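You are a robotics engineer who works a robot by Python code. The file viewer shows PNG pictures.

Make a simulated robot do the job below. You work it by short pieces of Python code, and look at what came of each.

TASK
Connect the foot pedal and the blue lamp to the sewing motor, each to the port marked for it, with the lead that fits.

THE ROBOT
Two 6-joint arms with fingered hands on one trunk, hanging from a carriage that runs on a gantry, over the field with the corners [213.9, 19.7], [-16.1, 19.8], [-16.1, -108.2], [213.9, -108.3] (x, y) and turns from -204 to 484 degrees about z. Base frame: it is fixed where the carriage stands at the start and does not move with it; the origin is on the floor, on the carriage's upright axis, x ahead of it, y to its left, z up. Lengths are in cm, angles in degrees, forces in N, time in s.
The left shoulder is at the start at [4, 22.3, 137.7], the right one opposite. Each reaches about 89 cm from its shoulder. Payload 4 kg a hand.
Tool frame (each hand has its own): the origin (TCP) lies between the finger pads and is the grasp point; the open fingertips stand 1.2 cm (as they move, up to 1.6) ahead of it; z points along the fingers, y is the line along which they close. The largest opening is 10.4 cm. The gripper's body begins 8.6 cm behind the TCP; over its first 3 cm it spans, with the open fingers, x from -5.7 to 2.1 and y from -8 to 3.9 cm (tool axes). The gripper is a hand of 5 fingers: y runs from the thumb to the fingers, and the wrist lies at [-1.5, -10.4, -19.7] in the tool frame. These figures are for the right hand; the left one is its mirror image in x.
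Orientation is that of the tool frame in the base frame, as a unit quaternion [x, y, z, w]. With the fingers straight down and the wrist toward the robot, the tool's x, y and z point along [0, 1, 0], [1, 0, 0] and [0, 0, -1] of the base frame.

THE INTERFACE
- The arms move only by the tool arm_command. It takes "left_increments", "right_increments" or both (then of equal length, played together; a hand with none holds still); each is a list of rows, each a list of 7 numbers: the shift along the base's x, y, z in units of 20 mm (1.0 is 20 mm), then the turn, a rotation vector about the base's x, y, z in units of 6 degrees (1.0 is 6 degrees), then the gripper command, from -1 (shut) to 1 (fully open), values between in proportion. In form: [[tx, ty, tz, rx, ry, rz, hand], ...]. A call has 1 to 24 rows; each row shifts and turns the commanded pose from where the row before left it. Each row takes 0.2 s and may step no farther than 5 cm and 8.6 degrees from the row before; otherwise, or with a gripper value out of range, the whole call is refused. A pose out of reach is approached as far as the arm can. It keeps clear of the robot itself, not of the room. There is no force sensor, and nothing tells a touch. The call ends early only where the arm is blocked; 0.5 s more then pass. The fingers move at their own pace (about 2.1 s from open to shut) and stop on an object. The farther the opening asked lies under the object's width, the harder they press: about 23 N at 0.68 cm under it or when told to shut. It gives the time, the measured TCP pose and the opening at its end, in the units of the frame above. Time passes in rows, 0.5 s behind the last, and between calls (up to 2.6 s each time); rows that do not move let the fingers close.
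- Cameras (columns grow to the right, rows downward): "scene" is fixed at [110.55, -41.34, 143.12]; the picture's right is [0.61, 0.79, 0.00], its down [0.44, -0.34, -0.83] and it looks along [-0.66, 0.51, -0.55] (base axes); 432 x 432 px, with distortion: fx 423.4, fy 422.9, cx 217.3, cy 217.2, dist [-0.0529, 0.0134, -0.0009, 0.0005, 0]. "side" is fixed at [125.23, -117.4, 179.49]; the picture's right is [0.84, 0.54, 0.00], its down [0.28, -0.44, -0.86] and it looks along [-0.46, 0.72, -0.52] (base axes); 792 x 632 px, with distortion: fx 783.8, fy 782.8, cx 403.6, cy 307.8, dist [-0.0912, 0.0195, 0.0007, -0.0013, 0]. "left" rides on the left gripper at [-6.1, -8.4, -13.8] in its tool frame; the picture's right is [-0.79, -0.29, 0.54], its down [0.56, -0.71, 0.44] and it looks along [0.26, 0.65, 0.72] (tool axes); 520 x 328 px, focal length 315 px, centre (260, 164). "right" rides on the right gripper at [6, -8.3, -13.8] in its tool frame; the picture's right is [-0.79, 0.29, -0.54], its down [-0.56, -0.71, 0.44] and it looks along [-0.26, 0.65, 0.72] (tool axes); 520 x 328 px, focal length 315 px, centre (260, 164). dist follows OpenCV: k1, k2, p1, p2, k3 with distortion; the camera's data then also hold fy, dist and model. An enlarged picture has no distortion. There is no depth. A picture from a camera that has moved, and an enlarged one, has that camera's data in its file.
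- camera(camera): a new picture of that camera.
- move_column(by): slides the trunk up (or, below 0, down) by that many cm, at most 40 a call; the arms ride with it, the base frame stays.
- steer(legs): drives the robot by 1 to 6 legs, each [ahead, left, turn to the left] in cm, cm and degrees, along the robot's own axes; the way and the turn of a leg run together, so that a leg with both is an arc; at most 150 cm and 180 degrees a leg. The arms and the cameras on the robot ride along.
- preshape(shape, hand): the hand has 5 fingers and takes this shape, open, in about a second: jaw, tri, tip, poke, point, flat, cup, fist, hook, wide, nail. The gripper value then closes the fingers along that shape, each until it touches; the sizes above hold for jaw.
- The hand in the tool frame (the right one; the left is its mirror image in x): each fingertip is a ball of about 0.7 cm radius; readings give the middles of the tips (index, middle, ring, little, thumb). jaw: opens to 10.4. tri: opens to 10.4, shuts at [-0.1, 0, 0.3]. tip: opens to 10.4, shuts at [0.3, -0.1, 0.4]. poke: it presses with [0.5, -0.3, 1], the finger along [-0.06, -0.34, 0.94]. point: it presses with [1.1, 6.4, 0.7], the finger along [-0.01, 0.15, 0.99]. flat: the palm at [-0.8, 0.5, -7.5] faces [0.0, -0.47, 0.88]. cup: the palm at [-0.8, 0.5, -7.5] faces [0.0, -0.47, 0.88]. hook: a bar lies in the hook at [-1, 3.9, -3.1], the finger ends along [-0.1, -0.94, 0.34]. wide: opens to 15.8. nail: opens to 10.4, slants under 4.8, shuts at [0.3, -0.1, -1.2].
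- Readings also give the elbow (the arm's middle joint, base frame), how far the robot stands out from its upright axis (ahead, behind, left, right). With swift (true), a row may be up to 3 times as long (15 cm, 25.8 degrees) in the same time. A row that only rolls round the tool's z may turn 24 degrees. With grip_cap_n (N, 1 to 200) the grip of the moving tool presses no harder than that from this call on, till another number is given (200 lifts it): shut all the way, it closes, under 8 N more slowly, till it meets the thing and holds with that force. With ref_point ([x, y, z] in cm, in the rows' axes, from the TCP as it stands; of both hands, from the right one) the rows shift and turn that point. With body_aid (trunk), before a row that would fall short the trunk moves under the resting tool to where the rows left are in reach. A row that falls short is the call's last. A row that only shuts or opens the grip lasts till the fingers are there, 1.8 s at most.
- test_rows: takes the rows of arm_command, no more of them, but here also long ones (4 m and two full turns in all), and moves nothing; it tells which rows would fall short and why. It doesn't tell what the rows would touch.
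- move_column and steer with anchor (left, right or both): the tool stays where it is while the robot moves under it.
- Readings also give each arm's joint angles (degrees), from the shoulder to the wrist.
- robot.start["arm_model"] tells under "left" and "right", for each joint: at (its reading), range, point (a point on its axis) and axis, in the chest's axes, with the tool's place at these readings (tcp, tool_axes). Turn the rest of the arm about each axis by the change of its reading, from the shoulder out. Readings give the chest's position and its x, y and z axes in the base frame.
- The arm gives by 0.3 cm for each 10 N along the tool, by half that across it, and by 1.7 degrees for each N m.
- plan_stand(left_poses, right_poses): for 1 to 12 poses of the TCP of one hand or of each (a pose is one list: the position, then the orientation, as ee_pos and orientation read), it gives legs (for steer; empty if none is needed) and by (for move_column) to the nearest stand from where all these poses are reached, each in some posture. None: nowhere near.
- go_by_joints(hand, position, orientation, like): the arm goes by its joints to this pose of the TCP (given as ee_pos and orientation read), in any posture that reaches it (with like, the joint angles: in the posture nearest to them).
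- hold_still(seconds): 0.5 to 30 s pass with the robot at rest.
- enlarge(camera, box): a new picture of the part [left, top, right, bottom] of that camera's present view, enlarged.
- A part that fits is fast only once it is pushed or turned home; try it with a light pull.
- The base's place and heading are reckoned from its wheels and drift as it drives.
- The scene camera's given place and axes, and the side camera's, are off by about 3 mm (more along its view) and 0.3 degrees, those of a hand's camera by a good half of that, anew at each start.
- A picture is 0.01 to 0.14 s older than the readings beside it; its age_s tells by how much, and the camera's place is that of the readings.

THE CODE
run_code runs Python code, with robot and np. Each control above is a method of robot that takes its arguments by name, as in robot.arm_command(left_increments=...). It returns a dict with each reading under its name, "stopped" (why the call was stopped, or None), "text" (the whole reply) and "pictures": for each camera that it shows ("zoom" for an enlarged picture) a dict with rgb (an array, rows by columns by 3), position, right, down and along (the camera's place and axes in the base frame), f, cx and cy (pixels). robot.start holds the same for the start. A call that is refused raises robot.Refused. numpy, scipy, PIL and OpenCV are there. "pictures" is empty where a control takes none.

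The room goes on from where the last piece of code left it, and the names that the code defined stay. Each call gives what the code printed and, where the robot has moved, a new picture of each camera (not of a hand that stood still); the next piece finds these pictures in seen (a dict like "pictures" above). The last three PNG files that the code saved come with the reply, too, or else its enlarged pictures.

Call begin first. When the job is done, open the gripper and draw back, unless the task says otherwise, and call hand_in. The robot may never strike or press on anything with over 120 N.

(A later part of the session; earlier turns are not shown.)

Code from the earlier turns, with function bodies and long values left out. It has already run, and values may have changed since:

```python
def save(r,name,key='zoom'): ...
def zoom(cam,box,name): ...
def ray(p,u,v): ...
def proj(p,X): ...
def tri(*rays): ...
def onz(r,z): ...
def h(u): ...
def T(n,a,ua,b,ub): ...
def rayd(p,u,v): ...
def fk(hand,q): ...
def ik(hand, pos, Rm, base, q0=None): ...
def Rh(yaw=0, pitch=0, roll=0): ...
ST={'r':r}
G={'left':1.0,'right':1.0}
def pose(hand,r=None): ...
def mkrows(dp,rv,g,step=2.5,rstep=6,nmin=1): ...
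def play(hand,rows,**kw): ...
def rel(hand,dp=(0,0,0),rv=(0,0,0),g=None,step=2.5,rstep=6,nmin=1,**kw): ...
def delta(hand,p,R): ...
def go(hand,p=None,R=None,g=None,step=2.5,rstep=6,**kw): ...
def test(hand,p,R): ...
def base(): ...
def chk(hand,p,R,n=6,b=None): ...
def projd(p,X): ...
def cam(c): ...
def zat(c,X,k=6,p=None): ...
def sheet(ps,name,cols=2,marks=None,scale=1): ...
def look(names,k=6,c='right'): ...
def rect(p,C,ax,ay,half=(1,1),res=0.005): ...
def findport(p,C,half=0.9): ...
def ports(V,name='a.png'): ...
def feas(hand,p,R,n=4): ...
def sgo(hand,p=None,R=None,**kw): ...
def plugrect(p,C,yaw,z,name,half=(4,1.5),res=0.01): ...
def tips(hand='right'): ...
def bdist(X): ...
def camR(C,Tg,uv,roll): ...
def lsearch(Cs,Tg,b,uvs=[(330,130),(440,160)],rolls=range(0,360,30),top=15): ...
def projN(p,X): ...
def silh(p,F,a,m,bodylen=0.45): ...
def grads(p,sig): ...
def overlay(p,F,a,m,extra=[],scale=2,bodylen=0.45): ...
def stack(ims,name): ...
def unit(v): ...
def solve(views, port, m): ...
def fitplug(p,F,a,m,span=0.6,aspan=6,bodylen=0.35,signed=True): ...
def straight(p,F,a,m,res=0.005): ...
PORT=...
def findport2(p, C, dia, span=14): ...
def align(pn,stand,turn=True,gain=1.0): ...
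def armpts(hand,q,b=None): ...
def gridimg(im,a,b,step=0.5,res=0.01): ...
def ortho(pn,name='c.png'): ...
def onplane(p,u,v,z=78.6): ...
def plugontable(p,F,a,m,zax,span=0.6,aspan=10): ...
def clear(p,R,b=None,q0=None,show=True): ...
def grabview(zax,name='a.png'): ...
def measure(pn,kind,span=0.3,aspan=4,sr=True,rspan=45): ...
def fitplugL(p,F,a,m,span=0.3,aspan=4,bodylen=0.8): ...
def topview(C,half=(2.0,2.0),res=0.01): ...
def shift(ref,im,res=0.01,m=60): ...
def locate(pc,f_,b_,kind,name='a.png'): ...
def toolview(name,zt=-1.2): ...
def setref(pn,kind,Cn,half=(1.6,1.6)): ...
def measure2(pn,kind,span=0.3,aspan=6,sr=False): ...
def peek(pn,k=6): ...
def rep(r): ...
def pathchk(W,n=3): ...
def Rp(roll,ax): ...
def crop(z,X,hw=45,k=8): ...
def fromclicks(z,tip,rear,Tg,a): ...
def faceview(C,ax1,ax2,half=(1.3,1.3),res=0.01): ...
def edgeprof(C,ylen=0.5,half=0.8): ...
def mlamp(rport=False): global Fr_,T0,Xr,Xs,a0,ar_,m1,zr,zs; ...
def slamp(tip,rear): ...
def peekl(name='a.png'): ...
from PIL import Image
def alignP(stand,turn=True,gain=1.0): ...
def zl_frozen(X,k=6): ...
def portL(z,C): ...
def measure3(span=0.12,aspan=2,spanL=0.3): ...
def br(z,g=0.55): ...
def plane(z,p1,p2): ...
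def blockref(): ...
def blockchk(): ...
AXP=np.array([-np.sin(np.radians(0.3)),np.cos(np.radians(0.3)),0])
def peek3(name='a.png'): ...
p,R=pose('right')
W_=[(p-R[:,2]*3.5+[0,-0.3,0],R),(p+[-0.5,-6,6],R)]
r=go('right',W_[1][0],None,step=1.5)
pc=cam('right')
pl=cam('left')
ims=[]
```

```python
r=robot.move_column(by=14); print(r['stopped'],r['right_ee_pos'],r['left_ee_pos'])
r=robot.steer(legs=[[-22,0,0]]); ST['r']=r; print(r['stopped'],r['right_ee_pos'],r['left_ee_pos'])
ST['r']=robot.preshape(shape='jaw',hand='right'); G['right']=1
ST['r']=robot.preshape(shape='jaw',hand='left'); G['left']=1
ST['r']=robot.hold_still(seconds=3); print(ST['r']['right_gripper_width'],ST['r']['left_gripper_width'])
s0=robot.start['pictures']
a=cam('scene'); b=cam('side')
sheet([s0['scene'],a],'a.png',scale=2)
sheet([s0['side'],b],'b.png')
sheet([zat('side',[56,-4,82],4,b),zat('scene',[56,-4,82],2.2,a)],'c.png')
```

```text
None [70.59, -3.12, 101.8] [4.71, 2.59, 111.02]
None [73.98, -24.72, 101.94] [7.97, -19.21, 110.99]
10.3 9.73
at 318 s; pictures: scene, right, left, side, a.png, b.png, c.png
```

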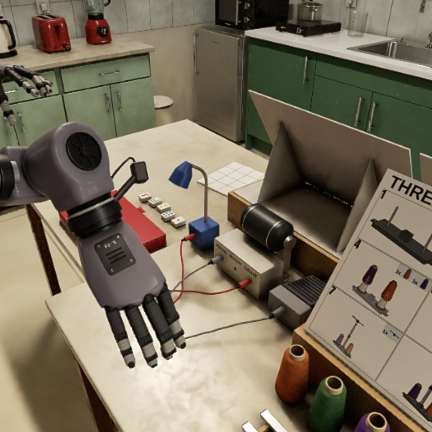

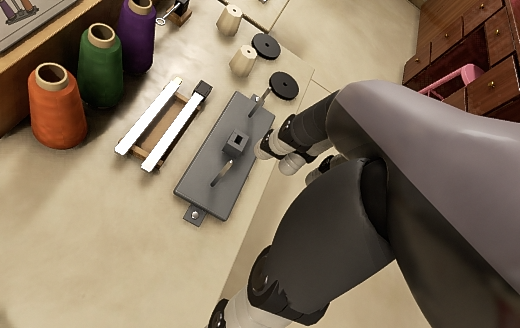

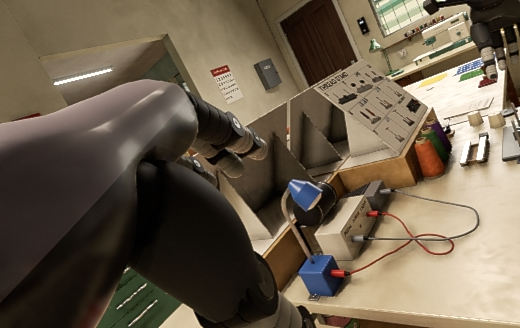

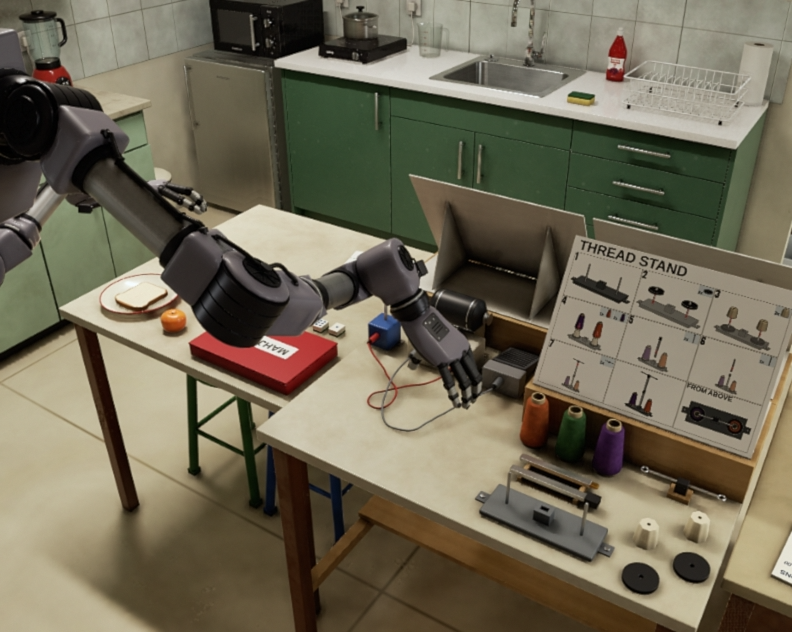

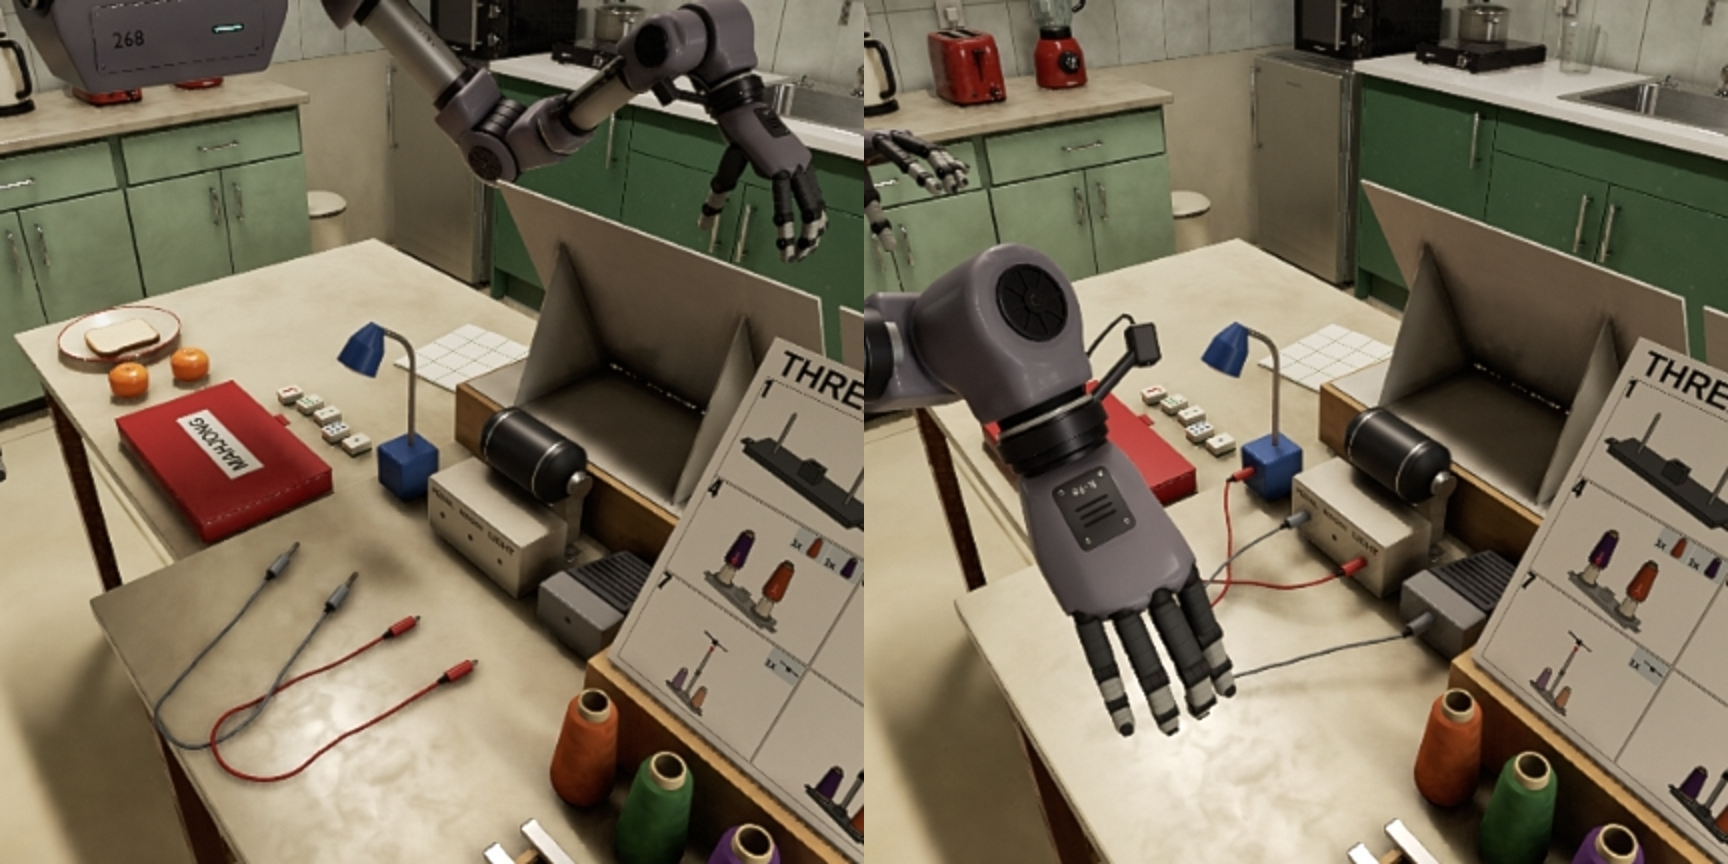

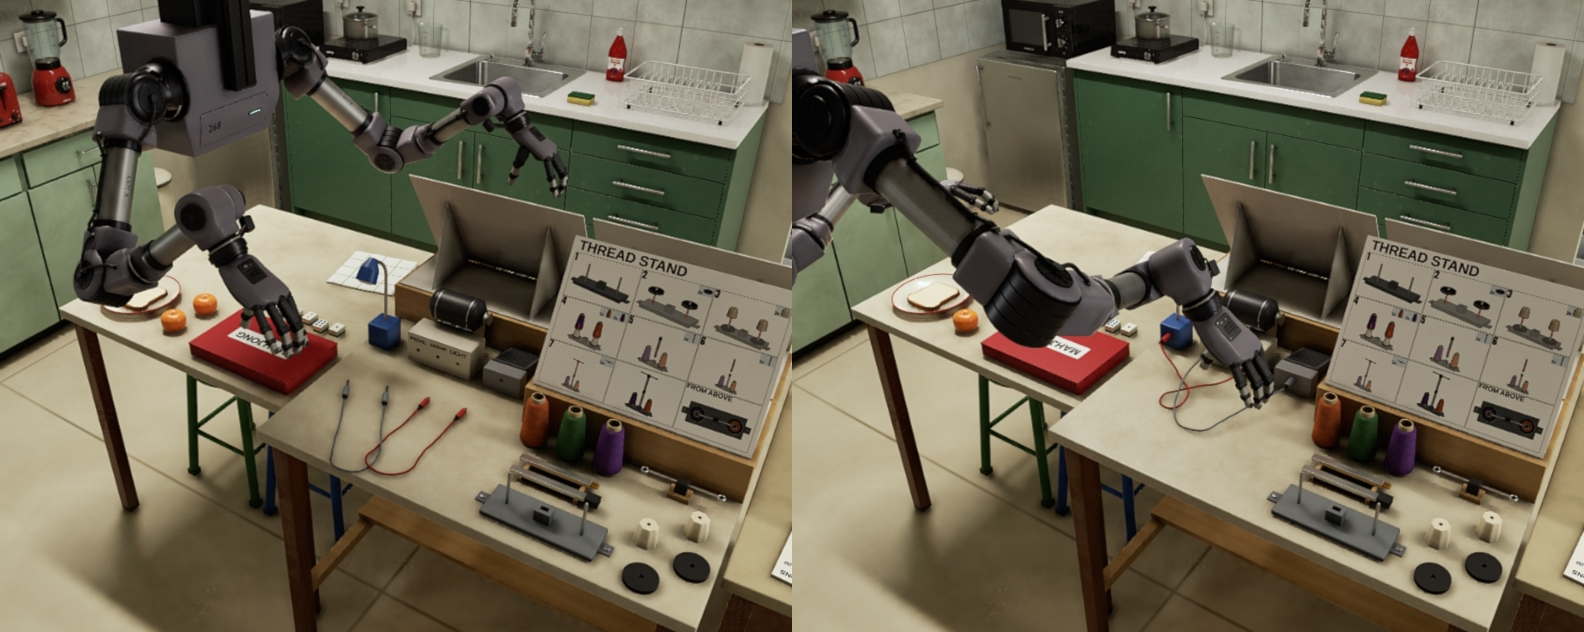

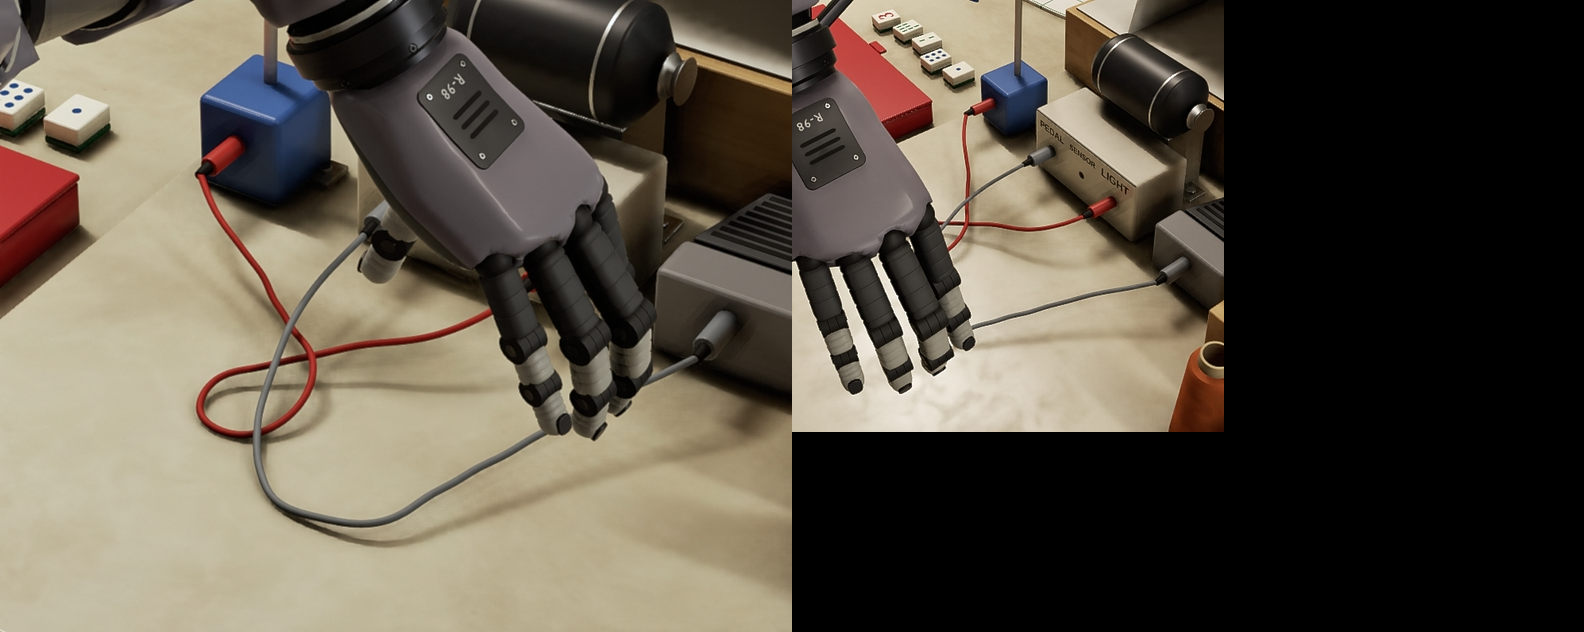

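Request:
hand_in()

```text
Handed in.
```

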